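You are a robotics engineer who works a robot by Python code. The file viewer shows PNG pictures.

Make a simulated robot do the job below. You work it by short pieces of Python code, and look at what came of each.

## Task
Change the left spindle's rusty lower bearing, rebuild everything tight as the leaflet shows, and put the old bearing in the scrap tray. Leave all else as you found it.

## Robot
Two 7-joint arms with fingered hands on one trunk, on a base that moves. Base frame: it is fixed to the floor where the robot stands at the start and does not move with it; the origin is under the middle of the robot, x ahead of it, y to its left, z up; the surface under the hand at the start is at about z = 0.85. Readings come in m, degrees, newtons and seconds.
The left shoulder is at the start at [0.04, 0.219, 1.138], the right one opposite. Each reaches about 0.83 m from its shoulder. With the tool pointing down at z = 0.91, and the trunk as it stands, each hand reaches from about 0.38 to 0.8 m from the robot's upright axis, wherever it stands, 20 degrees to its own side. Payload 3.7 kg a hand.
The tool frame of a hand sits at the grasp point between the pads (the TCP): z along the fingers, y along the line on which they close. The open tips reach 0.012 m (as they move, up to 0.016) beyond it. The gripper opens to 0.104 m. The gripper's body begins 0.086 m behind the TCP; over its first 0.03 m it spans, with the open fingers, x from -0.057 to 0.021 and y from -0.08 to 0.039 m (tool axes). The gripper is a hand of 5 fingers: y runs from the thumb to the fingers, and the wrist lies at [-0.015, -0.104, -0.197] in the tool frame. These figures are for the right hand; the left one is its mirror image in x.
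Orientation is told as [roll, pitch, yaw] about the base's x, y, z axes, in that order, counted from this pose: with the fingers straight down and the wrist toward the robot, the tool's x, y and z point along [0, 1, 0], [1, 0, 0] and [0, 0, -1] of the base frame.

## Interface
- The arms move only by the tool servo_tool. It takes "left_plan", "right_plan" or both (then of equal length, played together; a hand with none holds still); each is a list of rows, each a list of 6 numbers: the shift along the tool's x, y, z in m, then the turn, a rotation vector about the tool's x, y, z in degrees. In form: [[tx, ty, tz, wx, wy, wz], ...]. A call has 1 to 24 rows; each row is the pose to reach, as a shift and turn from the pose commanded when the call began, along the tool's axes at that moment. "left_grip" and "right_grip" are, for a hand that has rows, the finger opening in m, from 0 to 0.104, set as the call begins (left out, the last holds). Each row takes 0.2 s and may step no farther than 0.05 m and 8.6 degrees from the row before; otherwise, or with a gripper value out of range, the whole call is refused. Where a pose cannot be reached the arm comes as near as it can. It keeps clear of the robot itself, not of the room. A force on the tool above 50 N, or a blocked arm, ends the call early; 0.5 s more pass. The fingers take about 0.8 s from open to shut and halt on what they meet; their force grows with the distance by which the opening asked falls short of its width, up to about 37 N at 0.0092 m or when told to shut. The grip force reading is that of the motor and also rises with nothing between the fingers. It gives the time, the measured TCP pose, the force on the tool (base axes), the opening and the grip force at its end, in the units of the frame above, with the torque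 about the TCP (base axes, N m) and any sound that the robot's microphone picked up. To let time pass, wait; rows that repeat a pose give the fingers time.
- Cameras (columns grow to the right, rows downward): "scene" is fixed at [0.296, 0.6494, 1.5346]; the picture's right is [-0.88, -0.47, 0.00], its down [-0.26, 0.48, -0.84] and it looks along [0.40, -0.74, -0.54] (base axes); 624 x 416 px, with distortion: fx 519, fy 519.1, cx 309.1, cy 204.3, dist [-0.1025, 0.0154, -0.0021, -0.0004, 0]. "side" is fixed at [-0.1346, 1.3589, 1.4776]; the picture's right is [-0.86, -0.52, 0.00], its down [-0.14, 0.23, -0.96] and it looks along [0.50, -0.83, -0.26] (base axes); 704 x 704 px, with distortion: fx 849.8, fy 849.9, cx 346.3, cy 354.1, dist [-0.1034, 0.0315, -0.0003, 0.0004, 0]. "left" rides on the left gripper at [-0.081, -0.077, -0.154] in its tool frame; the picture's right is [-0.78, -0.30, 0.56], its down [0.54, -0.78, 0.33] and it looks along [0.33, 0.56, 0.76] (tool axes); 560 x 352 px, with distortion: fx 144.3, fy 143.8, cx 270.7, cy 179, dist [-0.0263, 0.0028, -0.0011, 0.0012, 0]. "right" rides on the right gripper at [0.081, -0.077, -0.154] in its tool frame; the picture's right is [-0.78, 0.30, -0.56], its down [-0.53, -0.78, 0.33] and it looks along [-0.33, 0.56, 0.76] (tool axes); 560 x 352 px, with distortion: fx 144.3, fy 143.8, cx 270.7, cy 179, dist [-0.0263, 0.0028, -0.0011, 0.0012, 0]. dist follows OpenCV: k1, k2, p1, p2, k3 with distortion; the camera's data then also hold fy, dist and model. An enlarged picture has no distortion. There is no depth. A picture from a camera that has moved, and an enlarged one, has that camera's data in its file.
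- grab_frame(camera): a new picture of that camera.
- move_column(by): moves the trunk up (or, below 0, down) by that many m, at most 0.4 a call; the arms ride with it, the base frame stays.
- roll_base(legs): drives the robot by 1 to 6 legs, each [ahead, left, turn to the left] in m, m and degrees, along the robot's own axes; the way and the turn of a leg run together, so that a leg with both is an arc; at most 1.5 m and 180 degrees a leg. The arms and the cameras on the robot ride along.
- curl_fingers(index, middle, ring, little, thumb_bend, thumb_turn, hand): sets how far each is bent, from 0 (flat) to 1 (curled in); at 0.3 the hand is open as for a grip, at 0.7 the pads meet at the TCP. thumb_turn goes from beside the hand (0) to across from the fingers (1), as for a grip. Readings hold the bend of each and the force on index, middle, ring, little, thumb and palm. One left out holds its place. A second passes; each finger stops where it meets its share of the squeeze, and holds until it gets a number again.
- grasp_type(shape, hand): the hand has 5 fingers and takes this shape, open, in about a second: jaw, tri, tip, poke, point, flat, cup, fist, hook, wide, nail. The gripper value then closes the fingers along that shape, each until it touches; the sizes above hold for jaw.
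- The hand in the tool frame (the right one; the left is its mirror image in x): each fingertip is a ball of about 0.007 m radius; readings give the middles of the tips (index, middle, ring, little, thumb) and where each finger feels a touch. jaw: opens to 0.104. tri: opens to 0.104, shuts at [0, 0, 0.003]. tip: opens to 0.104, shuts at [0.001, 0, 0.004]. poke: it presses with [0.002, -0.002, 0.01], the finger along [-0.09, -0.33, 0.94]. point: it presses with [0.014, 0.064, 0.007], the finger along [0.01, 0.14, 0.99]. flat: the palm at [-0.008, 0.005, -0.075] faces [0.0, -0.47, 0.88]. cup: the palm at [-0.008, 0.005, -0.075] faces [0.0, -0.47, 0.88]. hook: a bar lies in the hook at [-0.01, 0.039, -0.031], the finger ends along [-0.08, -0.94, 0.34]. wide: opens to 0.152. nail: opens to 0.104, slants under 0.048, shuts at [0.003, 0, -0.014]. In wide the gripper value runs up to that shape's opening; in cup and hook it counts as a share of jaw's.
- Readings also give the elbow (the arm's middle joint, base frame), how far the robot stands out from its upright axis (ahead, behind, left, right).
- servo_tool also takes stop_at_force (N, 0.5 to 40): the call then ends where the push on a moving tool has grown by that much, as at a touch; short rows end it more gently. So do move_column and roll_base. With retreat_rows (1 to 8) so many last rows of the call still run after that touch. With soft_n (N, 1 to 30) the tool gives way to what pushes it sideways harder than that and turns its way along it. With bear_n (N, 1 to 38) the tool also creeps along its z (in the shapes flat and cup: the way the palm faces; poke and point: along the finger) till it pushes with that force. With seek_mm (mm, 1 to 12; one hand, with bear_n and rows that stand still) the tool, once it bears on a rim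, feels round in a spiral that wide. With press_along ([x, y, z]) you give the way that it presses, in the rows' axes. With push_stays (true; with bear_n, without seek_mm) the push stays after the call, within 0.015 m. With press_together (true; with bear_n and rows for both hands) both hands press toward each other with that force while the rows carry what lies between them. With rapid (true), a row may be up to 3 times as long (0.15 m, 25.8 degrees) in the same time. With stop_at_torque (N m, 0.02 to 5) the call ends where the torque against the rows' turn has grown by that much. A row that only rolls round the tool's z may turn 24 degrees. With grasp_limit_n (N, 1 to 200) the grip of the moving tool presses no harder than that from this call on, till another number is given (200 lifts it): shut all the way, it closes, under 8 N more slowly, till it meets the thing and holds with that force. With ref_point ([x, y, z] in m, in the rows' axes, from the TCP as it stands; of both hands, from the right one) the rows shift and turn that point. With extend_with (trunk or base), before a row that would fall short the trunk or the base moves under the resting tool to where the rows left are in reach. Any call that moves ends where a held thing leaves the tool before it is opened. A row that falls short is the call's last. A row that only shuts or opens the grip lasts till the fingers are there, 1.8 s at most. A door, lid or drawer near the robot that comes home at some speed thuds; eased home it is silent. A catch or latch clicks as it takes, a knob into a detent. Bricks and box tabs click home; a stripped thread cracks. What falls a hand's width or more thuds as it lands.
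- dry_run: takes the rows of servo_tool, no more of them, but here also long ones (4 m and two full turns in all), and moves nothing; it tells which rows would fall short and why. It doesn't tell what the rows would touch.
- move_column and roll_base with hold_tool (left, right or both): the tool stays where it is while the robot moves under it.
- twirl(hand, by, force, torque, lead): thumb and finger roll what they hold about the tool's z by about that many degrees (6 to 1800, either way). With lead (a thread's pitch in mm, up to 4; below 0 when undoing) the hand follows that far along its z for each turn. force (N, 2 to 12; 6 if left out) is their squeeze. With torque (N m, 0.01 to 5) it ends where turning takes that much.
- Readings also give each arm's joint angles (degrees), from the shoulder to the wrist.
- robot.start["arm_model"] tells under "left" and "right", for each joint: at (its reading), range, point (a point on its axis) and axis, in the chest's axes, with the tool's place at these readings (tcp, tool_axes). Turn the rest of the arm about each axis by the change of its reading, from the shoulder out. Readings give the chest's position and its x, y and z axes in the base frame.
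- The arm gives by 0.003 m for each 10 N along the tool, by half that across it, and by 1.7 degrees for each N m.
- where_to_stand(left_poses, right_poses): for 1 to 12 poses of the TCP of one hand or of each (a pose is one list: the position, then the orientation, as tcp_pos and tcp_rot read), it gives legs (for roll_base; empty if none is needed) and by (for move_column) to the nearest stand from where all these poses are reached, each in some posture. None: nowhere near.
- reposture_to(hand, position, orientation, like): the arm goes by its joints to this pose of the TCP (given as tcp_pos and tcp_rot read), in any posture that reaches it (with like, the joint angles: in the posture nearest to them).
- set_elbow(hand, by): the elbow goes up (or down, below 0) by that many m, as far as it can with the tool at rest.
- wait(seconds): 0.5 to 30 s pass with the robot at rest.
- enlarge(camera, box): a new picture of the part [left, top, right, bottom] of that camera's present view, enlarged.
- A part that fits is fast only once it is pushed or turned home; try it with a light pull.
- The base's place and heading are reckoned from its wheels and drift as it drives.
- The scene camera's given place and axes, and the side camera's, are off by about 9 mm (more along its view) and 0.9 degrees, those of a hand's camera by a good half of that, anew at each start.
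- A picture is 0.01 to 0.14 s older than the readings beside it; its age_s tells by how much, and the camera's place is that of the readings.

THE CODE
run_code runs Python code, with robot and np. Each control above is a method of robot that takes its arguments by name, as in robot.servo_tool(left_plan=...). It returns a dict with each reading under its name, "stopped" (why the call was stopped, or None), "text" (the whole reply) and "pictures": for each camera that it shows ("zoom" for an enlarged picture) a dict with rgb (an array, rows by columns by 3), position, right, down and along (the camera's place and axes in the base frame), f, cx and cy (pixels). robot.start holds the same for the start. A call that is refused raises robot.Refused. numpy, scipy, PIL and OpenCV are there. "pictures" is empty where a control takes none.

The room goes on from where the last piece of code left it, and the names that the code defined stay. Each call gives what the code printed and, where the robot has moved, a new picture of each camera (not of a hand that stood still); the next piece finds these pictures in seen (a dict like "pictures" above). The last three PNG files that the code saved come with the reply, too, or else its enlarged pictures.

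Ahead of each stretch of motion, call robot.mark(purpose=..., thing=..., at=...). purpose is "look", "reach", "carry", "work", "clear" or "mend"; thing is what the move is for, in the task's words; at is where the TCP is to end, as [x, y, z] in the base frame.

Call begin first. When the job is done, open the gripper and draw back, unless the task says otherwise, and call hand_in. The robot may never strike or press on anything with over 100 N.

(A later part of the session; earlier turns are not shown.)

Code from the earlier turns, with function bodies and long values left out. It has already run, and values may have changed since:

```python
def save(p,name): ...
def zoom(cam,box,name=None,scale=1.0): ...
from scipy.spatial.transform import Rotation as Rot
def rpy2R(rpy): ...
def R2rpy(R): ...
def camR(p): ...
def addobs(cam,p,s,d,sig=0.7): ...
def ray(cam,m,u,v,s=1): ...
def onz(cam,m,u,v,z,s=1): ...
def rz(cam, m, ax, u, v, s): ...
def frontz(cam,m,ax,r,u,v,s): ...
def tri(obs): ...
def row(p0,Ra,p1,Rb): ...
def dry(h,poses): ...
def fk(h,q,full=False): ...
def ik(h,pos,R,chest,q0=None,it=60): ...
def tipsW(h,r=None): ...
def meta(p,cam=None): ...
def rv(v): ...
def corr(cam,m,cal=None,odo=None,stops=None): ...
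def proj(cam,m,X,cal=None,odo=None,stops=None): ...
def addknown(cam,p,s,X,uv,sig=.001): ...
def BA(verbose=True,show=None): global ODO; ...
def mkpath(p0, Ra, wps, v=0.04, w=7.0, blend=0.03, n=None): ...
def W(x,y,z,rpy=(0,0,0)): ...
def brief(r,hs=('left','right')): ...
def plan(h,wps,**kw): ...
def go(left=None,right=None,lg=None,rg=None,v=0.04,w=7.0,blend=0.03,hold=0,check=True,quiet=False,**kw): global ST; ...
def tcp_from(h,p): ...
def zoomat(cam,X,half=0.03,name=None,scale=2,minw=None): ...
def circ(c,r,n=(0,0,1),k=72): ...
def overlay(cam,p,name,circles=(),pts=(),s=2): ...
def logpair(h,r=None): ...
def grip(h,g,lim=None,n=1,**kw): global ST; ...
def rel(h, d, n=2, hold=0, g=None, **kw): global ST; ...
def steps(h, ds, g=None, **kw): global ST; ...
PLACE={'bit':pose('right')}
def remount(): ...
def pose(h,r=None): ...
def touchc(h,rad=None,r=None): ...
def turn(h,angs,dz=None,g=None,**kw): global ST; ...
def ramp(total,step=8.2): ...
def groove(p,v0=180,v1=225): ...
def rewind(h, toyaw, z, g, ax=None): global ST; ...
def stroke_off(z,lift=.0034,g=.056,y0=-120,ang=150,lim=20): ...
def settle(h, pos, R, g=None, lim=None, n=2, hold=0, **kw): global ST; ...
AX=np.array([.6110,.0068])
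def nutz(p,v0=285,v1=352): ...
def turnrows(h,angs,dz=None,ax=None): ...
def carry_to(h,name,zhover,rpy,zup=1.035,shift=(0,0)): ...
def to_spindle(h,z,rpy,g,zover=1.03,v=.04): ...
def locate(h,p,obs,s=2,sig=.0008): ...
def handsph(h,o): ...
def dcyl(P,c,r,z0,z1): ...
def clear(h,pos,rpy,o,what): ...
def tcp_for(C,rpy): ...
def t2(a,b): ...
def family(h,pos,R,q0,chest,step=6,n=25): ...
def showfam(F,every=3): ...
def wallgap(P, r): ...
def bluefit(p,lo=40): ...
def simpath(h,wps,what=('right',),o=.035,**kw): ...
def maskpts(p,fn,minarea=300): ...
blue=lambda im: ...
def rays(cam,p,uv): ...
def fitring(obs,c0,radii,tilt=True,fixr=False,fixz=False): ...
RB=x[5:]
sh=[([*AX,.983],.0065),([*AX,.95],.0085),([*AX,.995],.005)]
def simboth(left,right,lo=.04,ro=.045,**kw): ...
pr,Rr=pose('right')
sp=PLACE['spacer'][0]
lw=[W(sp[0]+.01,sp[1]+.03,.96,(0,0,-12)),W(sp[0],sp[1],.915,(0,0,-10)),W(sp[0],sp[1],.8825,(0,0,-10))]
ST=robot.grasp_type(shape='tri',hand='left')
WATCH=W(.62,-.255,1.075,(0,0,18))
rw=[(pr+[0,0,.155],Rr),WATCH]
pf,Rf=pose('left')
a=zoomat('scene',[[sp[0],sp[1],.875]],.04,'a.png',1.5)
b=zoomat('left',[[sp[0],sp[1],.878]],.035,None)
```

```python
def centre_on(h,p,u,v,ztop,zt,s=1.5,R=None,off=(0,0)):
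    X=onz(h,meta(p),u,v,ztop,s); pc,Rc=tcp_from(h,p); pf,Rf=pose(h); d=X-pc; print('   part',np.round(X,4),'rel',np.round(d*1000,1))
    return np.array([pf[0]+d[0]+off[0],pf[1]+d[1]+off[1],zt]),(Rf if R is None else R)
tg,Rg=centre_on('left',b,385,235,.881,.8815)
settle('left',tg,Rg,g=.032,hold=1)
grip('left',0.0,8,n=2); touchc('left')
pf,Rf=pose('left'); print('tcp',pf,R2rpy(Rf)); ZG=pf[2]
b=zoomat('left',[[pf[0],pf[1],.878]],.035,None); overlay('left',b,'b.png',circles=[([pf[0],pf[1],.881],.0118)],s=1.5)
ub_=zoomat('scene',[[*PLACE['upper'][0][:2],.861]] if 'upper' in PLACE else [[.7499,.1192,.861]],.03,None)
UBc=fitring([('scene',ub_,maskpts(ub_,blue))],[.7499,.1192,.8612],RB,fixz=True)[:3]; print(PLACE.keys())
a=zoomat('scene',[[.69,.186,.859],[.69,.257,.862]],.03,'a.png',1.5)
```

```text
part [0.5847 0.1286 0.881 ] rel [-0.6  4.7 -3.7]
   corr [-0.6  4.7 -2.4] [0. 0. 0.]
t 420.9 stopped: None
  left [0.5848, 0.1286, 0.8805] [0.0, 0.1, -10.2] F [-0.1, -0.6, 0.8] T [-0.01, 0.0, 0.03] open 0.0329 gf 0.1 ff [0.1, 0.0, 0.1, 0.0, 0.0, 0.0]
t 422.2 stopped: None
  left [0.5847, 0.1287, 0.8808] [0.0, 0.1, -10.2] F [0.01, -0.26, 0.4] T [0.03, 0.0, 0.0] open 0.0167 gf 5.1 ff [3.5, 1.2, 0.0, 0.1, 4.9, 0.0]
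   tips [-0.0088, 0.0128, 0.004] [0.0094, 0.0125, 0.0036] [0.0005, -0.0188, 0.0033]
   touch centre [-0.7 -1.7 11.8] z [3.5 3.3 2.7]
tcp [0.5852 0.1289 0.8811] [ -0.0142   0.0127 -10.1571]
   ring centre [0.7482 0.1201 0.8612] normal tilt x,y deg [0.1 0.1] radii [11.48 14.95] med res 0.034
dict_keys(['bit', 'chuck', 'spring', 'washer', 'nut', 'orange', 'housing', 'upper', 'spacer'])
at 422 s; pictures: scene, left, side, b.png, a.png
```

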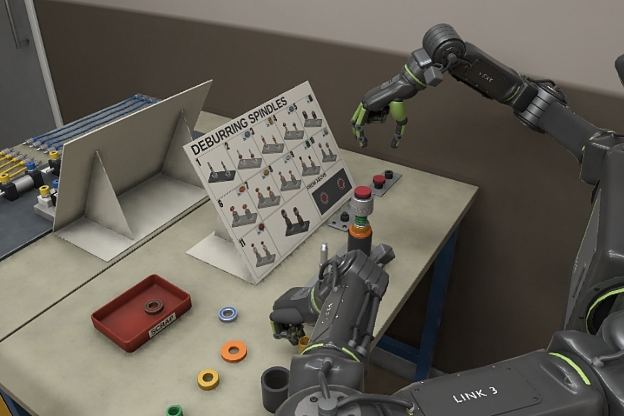

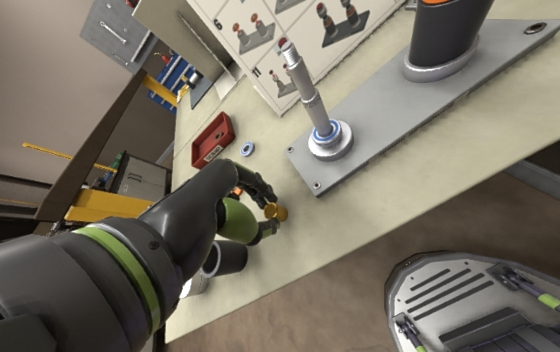

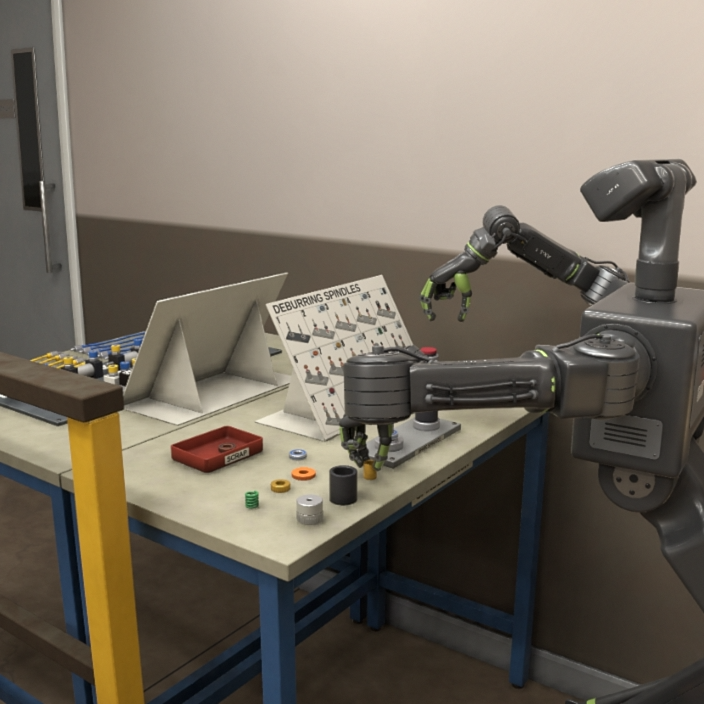

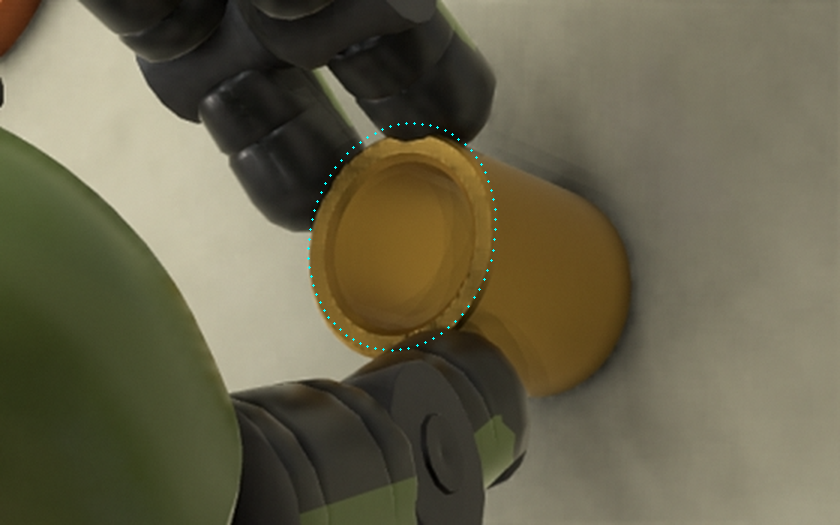

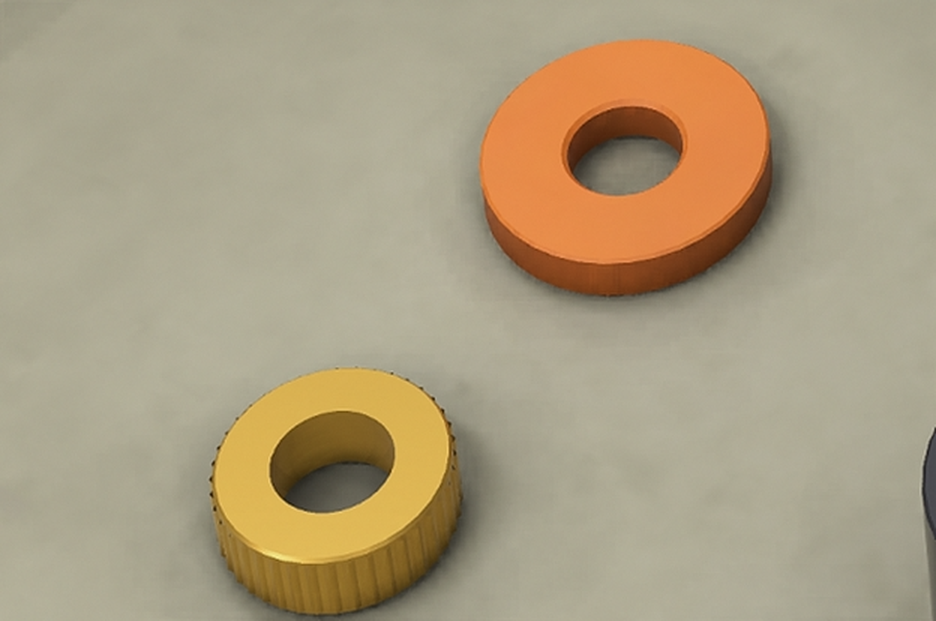

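```python
ORc=onz('scene',meta(a),625,150,.8587,1.5); NUc=onz('scene',meta(a),332,462,.8625,1.5); print(ORc,NUc)
def to_shaft(h,zh,rpy,off=(0,0),v=.035,zup=None):
    p0,R=pose(h); T=AX+np.array(off); u=(p0[:2]-T)/np.linalg.norm(p0[:2]-T); D=np.linalg.norm(p0[:2]-T)
    z1=zup if zup is not None else p0[2]+.07
    w=[(np.array([p0[0],p0[1],z1]),R),W(*(T+u*min(.06,D*.55)),zh+.018,rpy),W(T[0],T[1],zh+.016,rpy),W(T[0],T[1],zh,rpy)]
    return go(**{h:w},blend=.03,v=v)
robot.mark(purpose='carry',thing='spacer',at=[AX[0],AX[1],.9245])
to_shaft('left',1.032,(0,0,-10),off=(.0012,.0003))
pf,Rf=pose('left'); print('tcp',pf,R2rpy(Rf)); touchc('left')
def look3(X,half=.035,circles=(),cams=('scene','left','right')):
    out=[]
    for c,n in zip(cams,'abc'):
        p=zoomat(c,X,half,None); overlay(c,p,n+'.png',circles=circles,s=1.5); out.append(p)
    return out
a,b,d=look3([[*AX,1.01]],.04,sh+[([*AX,pf[2]],.0118),([*AX,pf[2]-.03],.0118)])
```

```text
[0.6886 0.1868 0.8587] [0.69   0.2564 0.8625]
t 424.4 stopped: None
  left [0.6128, 0.0075, 1.0323] [0.0, 0.1, -10.1] F [0.0, -0.5, -0.3] T [0.01, 0.02, -0.01] open 0.0156 gf 7.7 ff [5.2, 2.7, 0.0, 0.0, 7.5, 0.1]
tcp [0.6119 0.0078 1.0323] [ -0.007    0.107  -10.0337]
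   touch centre [-1.4 -1.3 11.5] z [3.6 2.9 3. ]
at 424 s; pictures: scene, left, side, a.png, b.png, c.png
```

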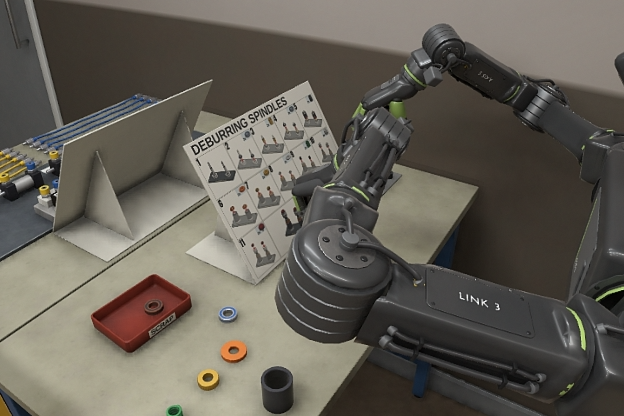

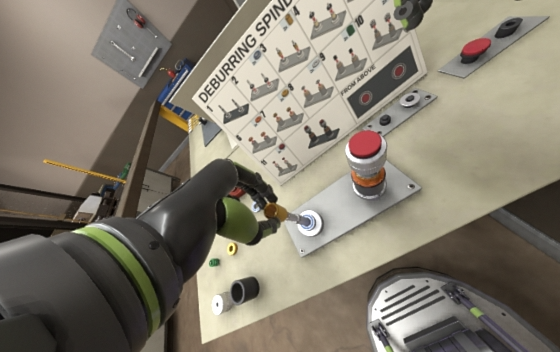

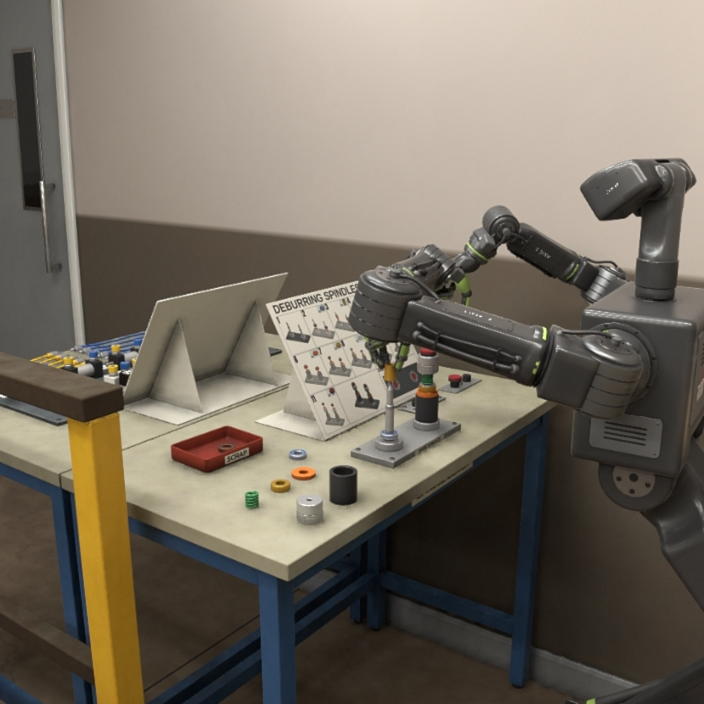

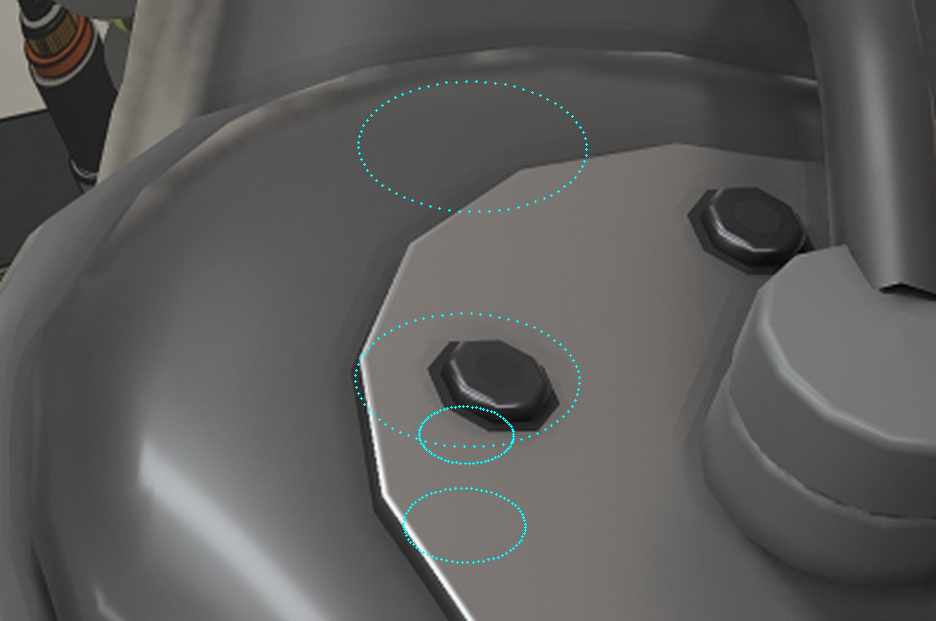

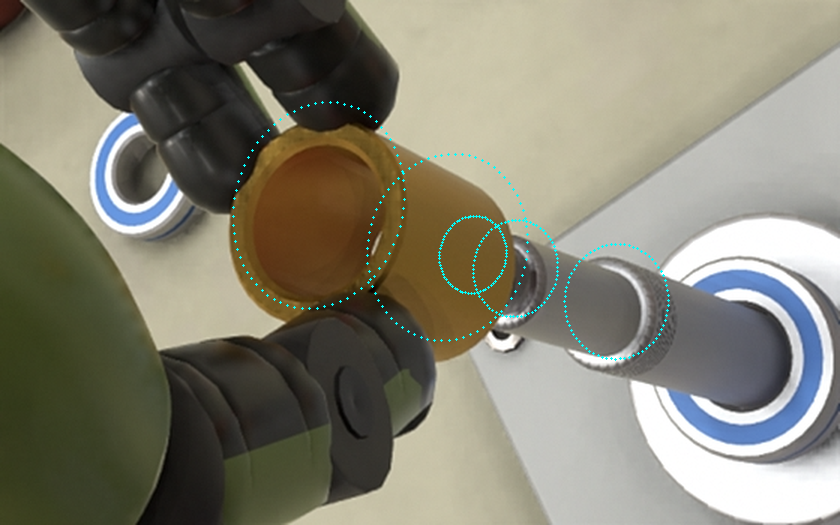

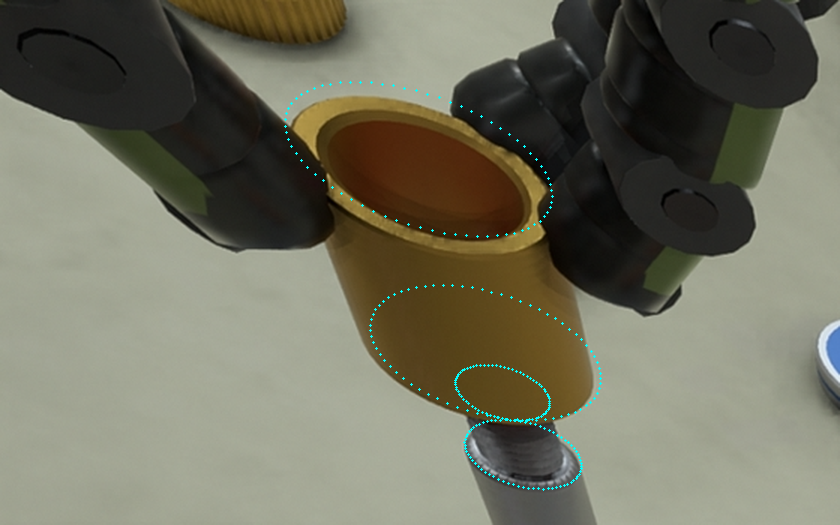

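```python
def down(h,dz,xy=(0,0),step=.009,f=3,**kw):
    n=max(2,int(np.ceil(abs(dz)/step))+1); w=np.ones(n); w[0]=.6; w[-1]=.5; u=np.cumsum(w)/w.sum()
    return steps(h,[[xy[0]*min(1,(i+1)/2),xy[1]*min(1,(i+1)/2),dz*x] for i,x in enumerate(u)],stop_at_force=f,**kw)
down('left',-.046,f=2.5)
pf,Rf=pose('left'); print('tcp',pf,R2rpy(Rf))
a,b,d=look3([[*AX,.965]],.035,sh+[([*AX,pf[2]-.001],.0118),([*AX,pf[2]-.031],.0118)],cams=('side','left','right'))
```

```text
t 426.7 stopped: None
  left [0.6112, 0.007, 0.9854] [0.0, 0.1, -10.1] F [-0.4, 0.0, 0.1] T [0.0, 0.02, 0.01] open 0.0155 gf 8.0 ff [5.3, 1.8, 0.0, 0.0, 7.2, 0.0]
tcp [0.6114 0.0075 0.9859] [ -0.0558   0.0599 -10.0481]
at 427 s; pictures: scene, left, side, a.png, b.png, c.png
```

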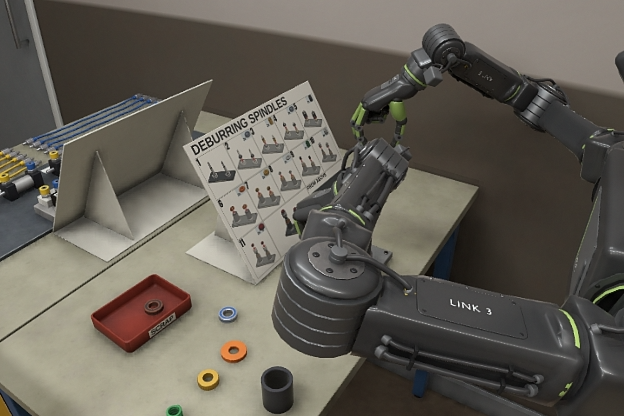

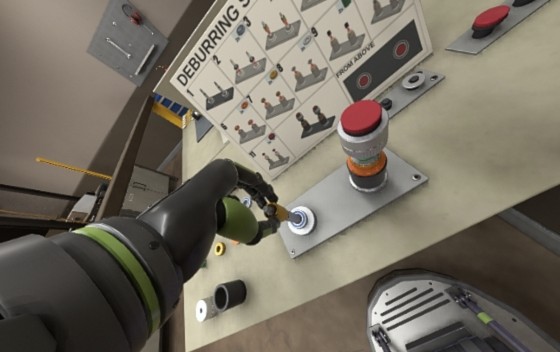

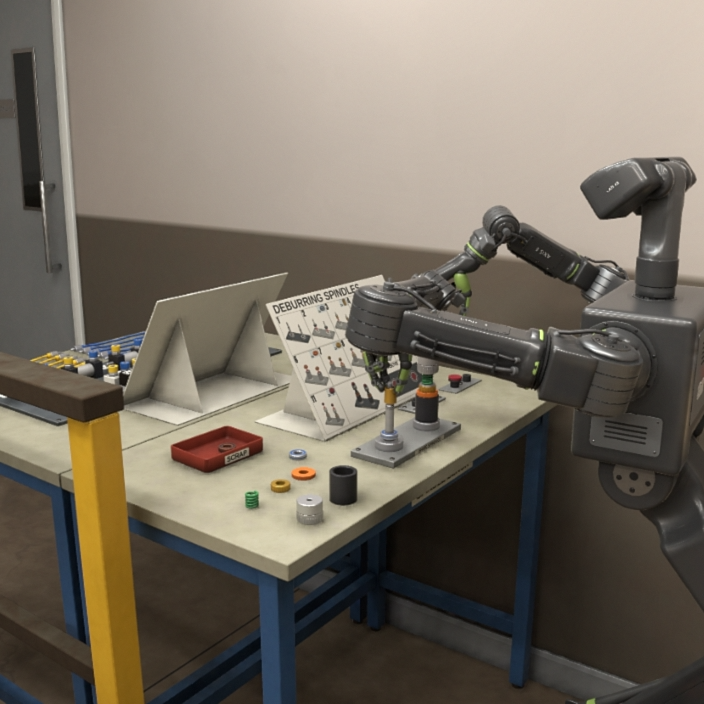

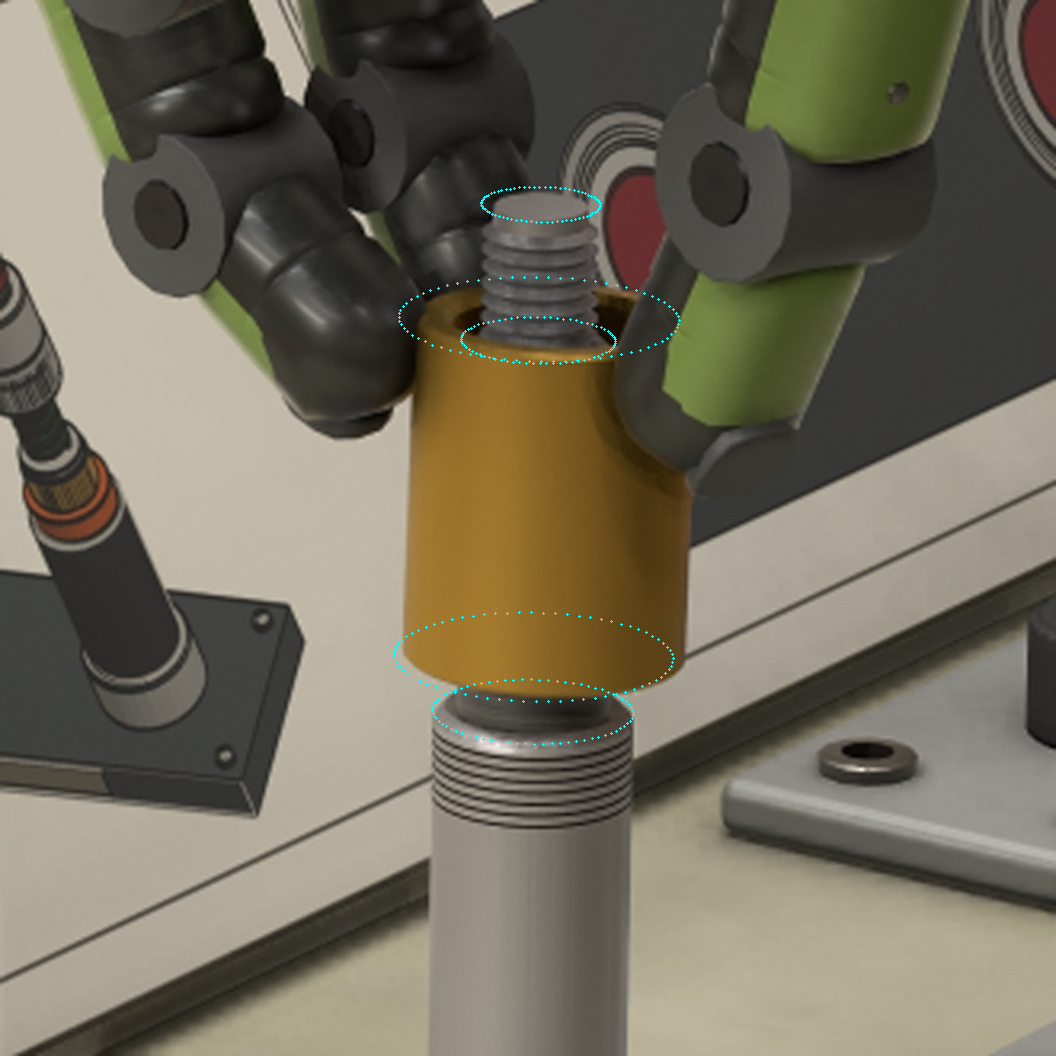

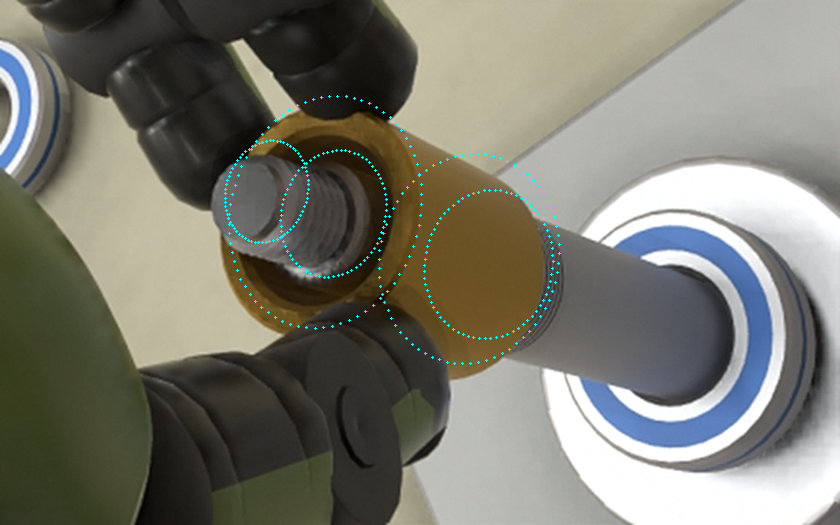

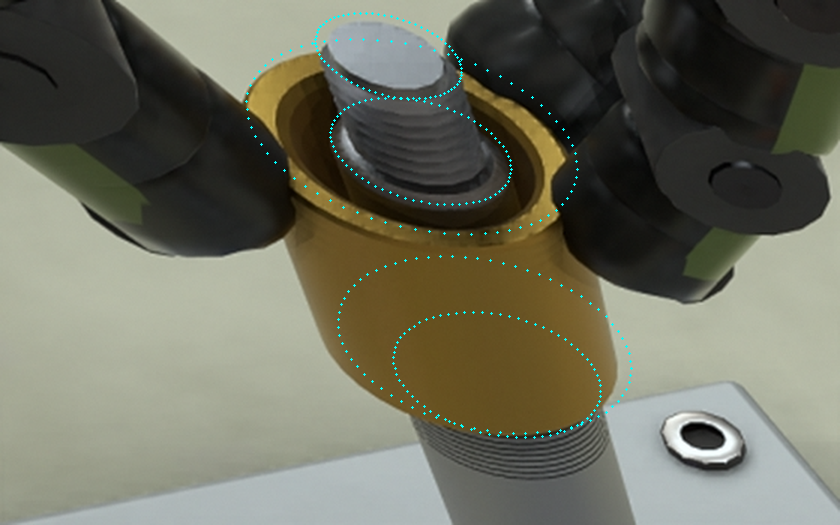

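```python
steps('left',[[.0010,.0003,-.002],[.0012,.0003,-.005],[.0012,.0003,-.009]]+[[.0012,.0003,-z] for z in(.016,.025,.034,.043,.052,.057,.060,.062,.064)],stop_at_force=5)
pf,Rf=pose('left'); print('tcp',pf,R2rpy(Rf)); touchc('left')
a,b,d=look3([[*AX,.91]],.035,[([*AX,.9243],.0118),([*AX,.8943],.0118)],cams=('side','left','right'))
```

```text
t 430.6 stopped: stopped in row 12 (left hand): the force on the tool changed by as much as was asked; the commanded pose now lies on the row's line, as far along as the tool got
  left [0.6138, 0.007, 0.9253] [0.0, 0.1, -10.2] F [-1.3, 1.5, 2.1] T [-0.01, 0.03, -0.02] open 0.0148 gf 8.2 ff [5.4, 1.8, 0.0, 0.1, 8.7, 0.1]
tcp [0.6128 0.0075 0.9252] [ -0.0091   0.0724 -10.1618]
   touch centre [-0.8 -1.5 10.9] z [3.8 4.4 3.3]
at 431 s; pictures: scene, left, side, a.png, b.png, c.png
```

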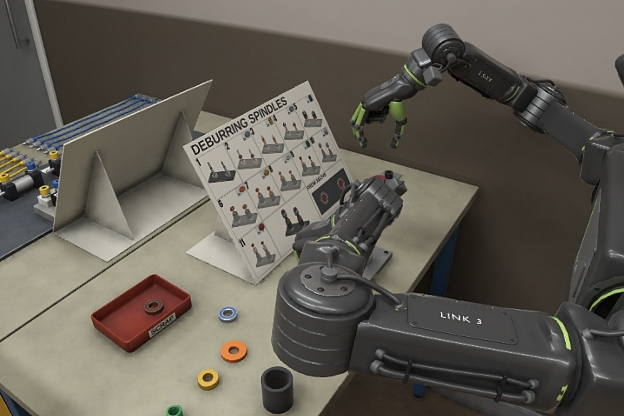

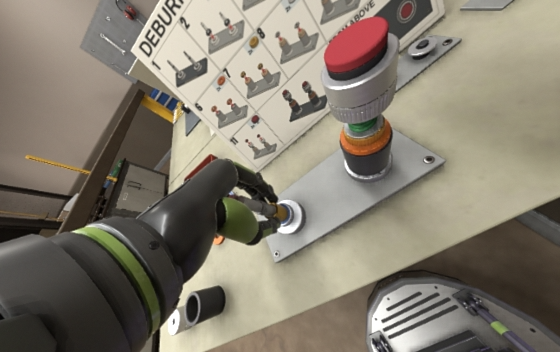

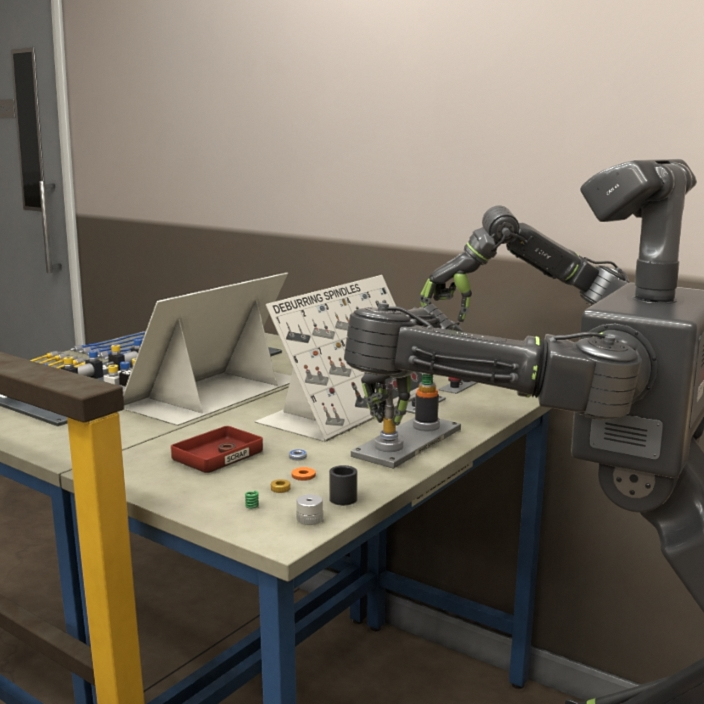

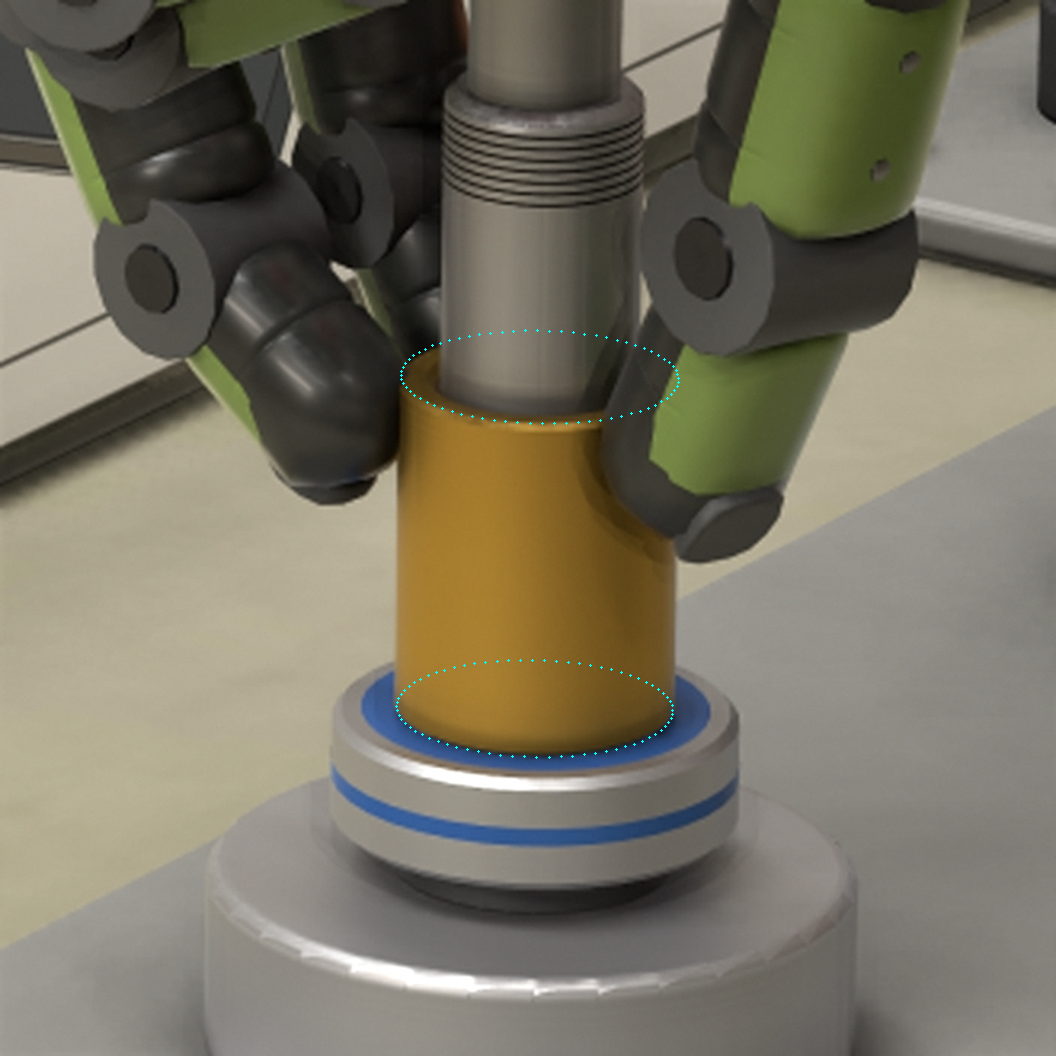

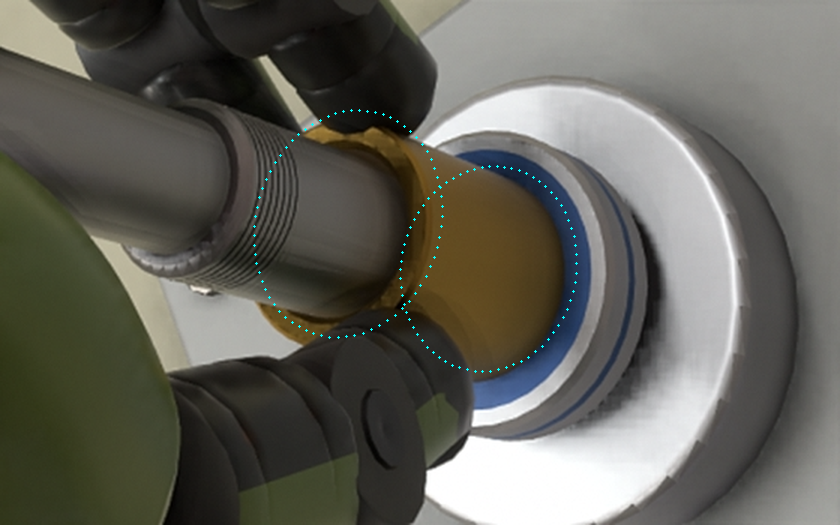

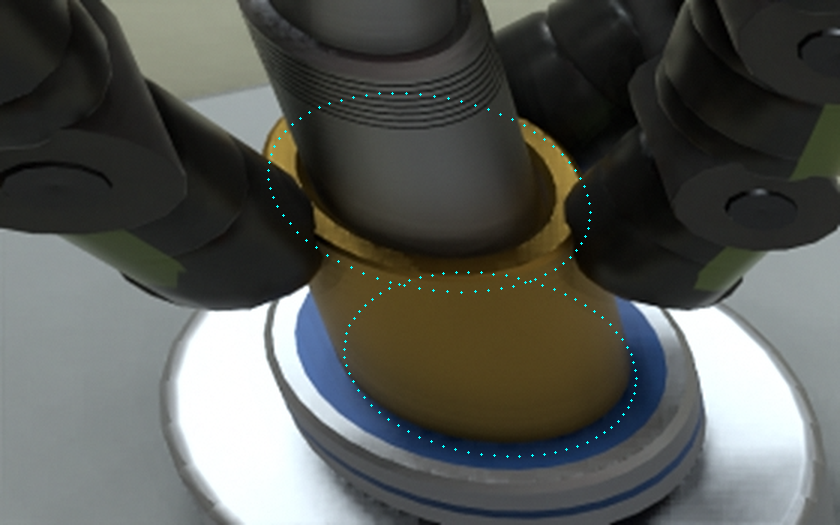

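```python
def leave_to(h,X,zh,rpy,g,grel,zup=1.035,v=.04):
    # open, rise off the shaft and come down over X
    p0,R=pose(h); d=np.array(X[:2])-p0[:2]; u=d/np.linalg.norm(d); mid=np.array(X[:2])-u*.02
    w=[(np.array([p0[0],p0[1],zup+.012]),R),W(mid[0],mid[1],max(zh+.09,zup-.06),rpy),W(X[0],X[1],zh+.035,rpy),W(X[0],X[1],zh,rpy)]
    return go(**{h:w,h[0]+'g':g},blend=.025,v=v)
robot.mark(purpose='clear',thing='spacer',at=[AX[0],AX[1],1.035])
grip('left',.046,n=1)
robot.mark(purpose='reach',thing='upper bearing',at=[float(UBc[0]),float(UBc[1]),.861])
leave_to('left',UBc,.872,(0,-.8,-20),None,None)
pf,Rf=pose('left'); print('tcp',pf,R2rpy(Rf),ST['left_fingertips'])
b=zoomat('left',[UBc],.035,'b.png',1.5); pc,Rc=tcp_from('left',b)
x=fitring([('left',b,maskpts(b,blue))],UBc,RB,fixz=True); print('rel',(x[:3]-pc)*1000)
a=zoomat('side',[UBc],.04,None); overlay('side',a,'a.png',pts=[pf,UBc],s=1)
```

```text
t 432.1 stopped: None
  left [0.6142, 0.0068, 0.9248] [0.0, 0.1, -10.2] F [-0.39, 0.29, 0.49] T [-0.01, -0.01, 0.01] open 0.0452 gf 0.0 ff [0.0, 0.0, 0.0, 0.0, 0.1, 0.0]
   tips [-0.0082, 0.0295, 0.0045] [0.0083, 0.0293, 0.0051] [0.0001, -0.0313, 0.0028]
t 434.9 stopped: None
  left [0.7464, 0.1204, 0.8705] [-0.1, -0.8, -20.0] F [-0.6, -0.2, -0.6] T [-0.03, 0.0, 0.0] open 0.0452 gf 0.0 ff [0.1, 0.0, 0.0, 0.0, 0.0, 0.0]
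tcp [0.7462 0.1206 0.8698] [ -0.1114  -0.7551 -19.947 ] [[-0.0082, 0.0295, 0.0045], [0.0083, 0.0293, 0.0051], [0.0253, -0.0064, -0.0566], [0.0367, -0.0081, -0.0619], [0.0001, -0.0313, 0.0028]]
   ring centre [0.7478 0.1197 0.8612] normal tilt x,y deg [ 1.1 -0.1] radii [11.51 14.57] med res 0.078
rel [ 1.9351 -1.1945 -8.0931]
at 435 s; pictures: scene, left, side, b.png, a.png
```

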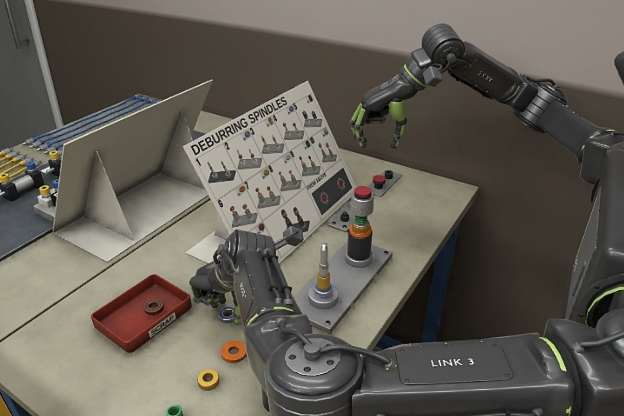

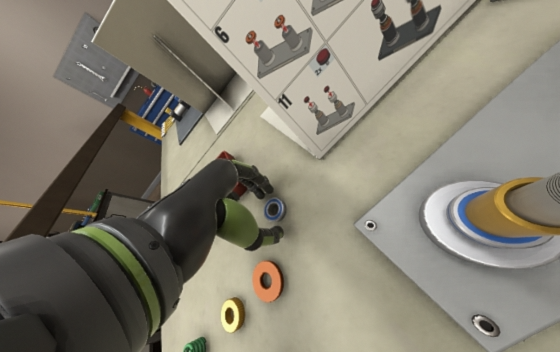

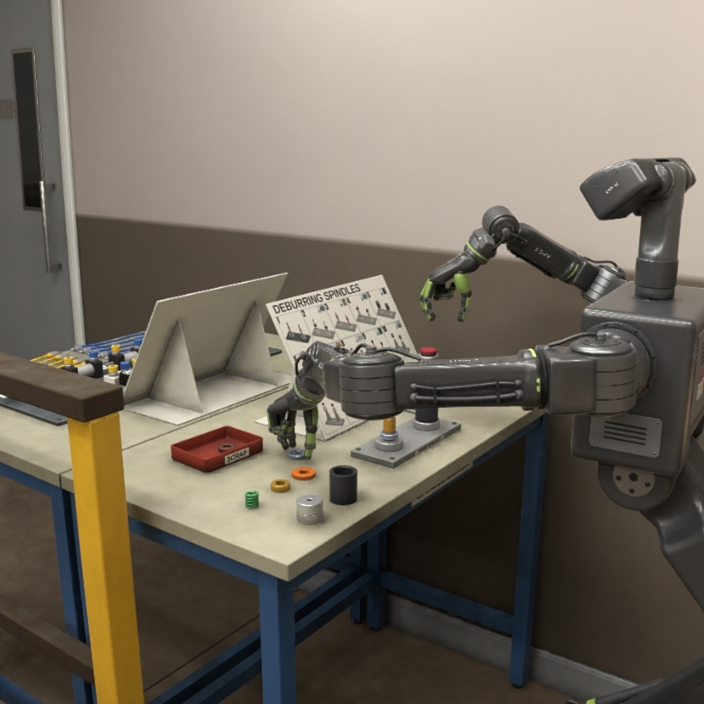

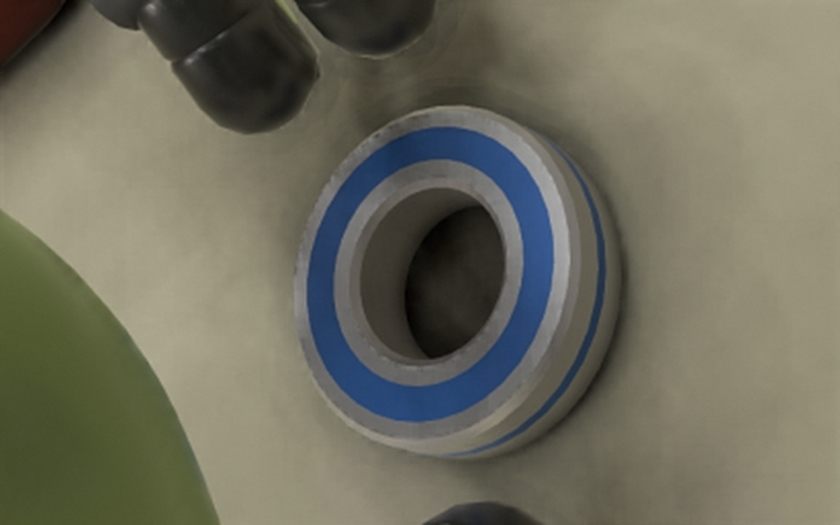

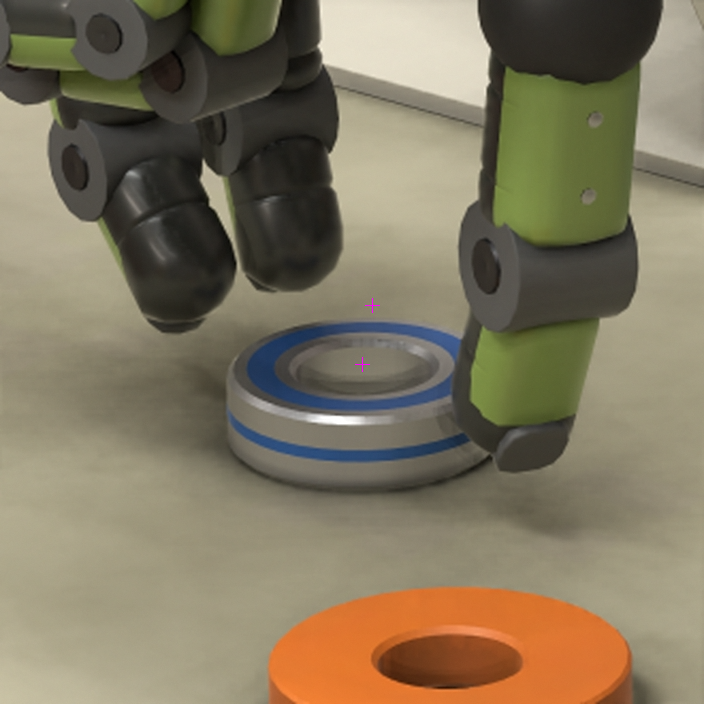

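```python
def pick_flat(h,xy,dz,lim=8):
    global ST
    steps(h,[[xy[0]*.8,xy[1]*.8,dz*.35],[xy[0],xy[1],dz*.7],[xy[0],xy[1],dz*.9],[xy[0],xy[1],dz-.001],[xy[0],xy[1],dz-.003]],stop_at_force=3)
    ST=robot.servo_tool(**{h+'_plan':[[0]*6]*3,h+'_grip':0.0},grasp_limit_n=lim,bear_n=3); brief(ST,[h]); print(ST.get(h+'_touch'),ST[h+'_fingertips'])
pick_flat('left',(.0019,-.0008),-.0085)
pf,Rf=pose('left'); print('tcp',pf,R2rpy(Rf)); ZG=pf[2]
b=zoomat('left',[UBc],.035,'b.png',1.5); pc,Rc=tcp_from('left',b)
x=fitring([('left',b,maskpts(b,blue))],UBc,RB,fixz=True); print('rel',(x[:3]-pc)*1000)
a=zoomat('side',[UBc],.04,'a.png',1)
```

```text
t 436.7 stopped: stopped in row 5 (left hand): the force on the tool changed by as much as was asked; the commanded pose now lies on the row's line, as far along as the tool got
  left [0.7492, 0.1193, 0.863] [0.0, -0.6, -19.9] F [0.3, 0.0, 0.5] T [0.0, 0.01, 0.0] open 0.0454 gf 0.0 ff [0.1, 0.0, 0.0, 0.1, 0.7, 0.0]
t 438.8 stopped: None
  left [0.7493, 0.1194, 0.8627] [0.0, -0.6, -19.9] F [-0.66, 0.47, 2.32] T [0.0, 0.07, 0.02] open 0.0276 gf 8.2 ff [3.8, 2.8, 0.0, 0.1, 9.4, 0.0]
[[-0.0077, 0.0149, 0.0039], [0.0068, 0.0143, 0.0038], None, None, [-0.0026, -0.0211, 0.0049]] [[-0.0089, 0.0198, 0.0037], [0.0089, 0.0195, 0.0035], [0.0252, -0.0063, -0.0659], [0.0358, -0.0057, -0.0699], [0.0005, -0.0237, 0.0026]]
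tcp [0.7488 0.1193 0.8623] [ -0.0964  -0.6539 -19.8689]
   ring centre [0.7502 0.1243 0.8612] normal tilt x,y deg [  6.8 -13.9] radii [15.89 18.85] med res 0.072
rel [ 1.7669  5.3544 -0.7912]
at 439 s; pictures: scene, left, side, b.png, a.png
```

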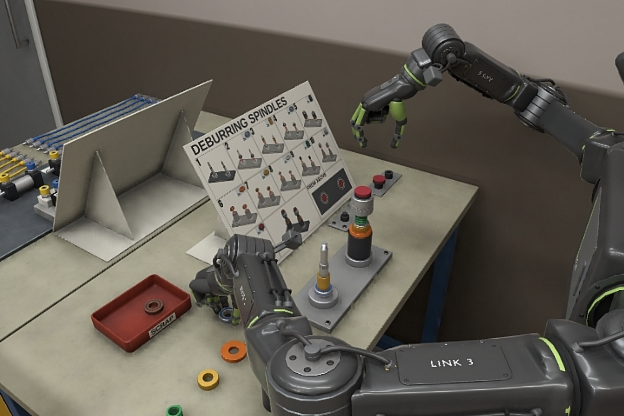

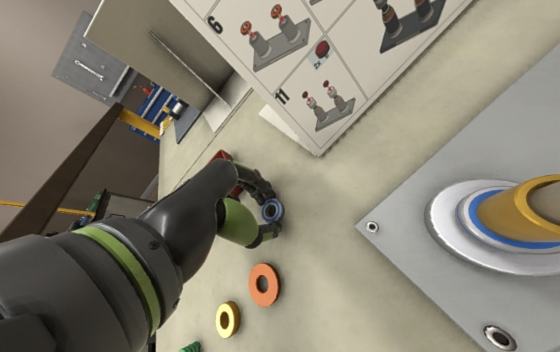

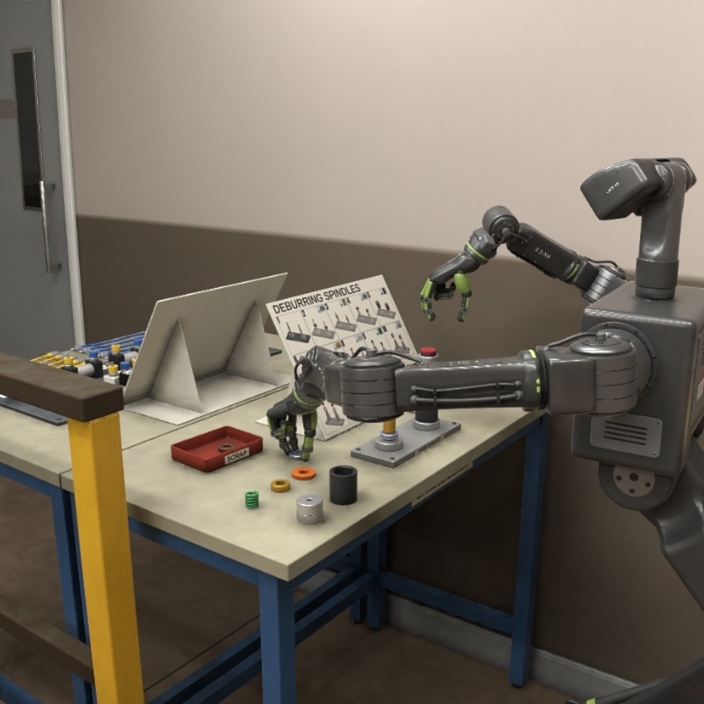

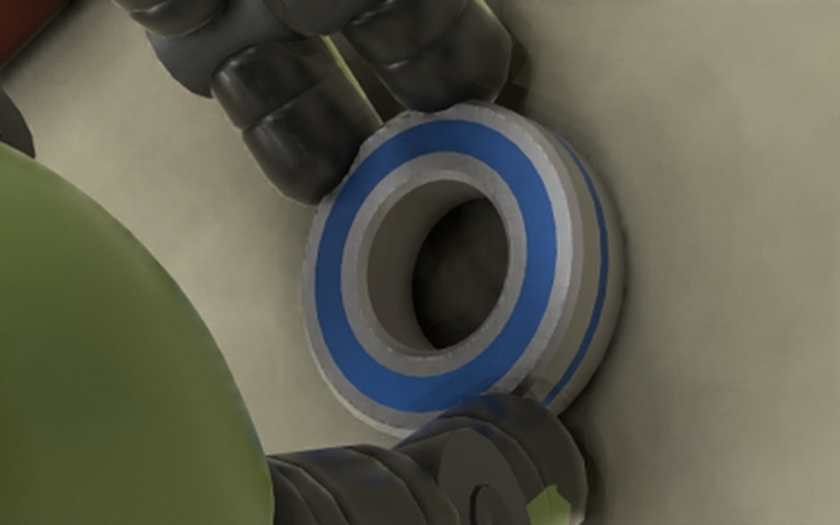

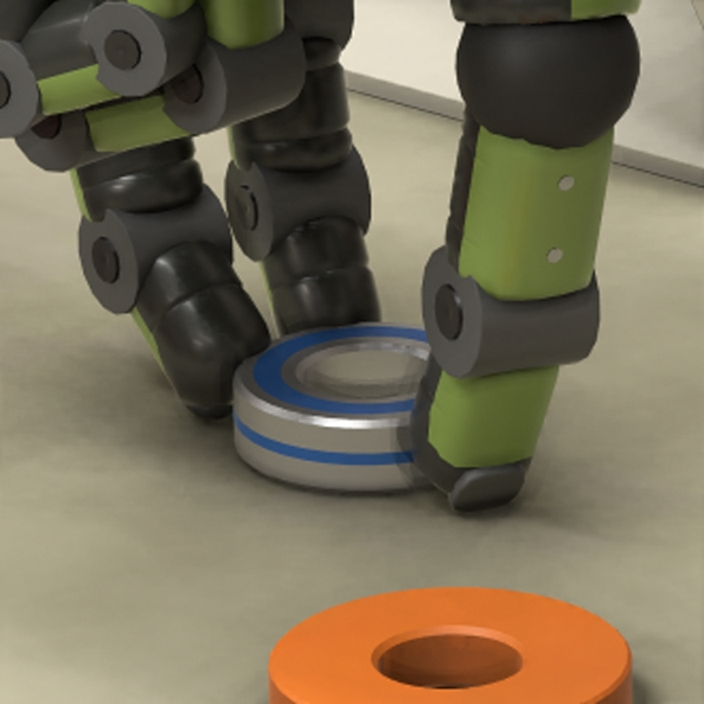

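```python
robot.mark(purpose='carry',thing='upper bearing',at=[AX[0],AX[1],.9355])
steps('left',[[0,0,.004],[0,0,.011],[0,0,.016]]); touchc('left'); print(ST.get('left_touch'),ST['left_fingertips'])
pf,Rf=pose('left'); b=zoomat('left',[UBc+[0,0,pf[2]-ZG]],.035,'b.png',1.5); a=zoomat('side',[UBc+[0,0,pf[2]-ZG]],.04,'a.png',1)
```

```text
t 439.8 stopped: None
  left [0.7495, 0.1198, 0.8771] [-0.2, -0.7, -19.8] F [0.8, 0.3, -0.2] T [0.01, -0.01, 0.03] open 0.0276 gf 7.8 ff [3.8, 3.1, 0.0, 0.1, 7.0, 0.1]
   touch centre [-1.9 -0.9 17.2] z [4.6 4.3 2.8]
[[-0.0083, 0.0151, 0.0046], [0.0066, 0.0141, 0.0043], None, None, [-0.0011, -0.0181, 0.0028]] [[-0.0089, 0.0198, 0.0037], [0.0089, 0.0195, 0.0035], [0.0246, -0.0052, -0.0657], [0.0376, -0.006, -0.0703], [0.0005, -0.0237, 0.0026]]
at 440 s; pictures: scene, left, side, b.png, a.png
```

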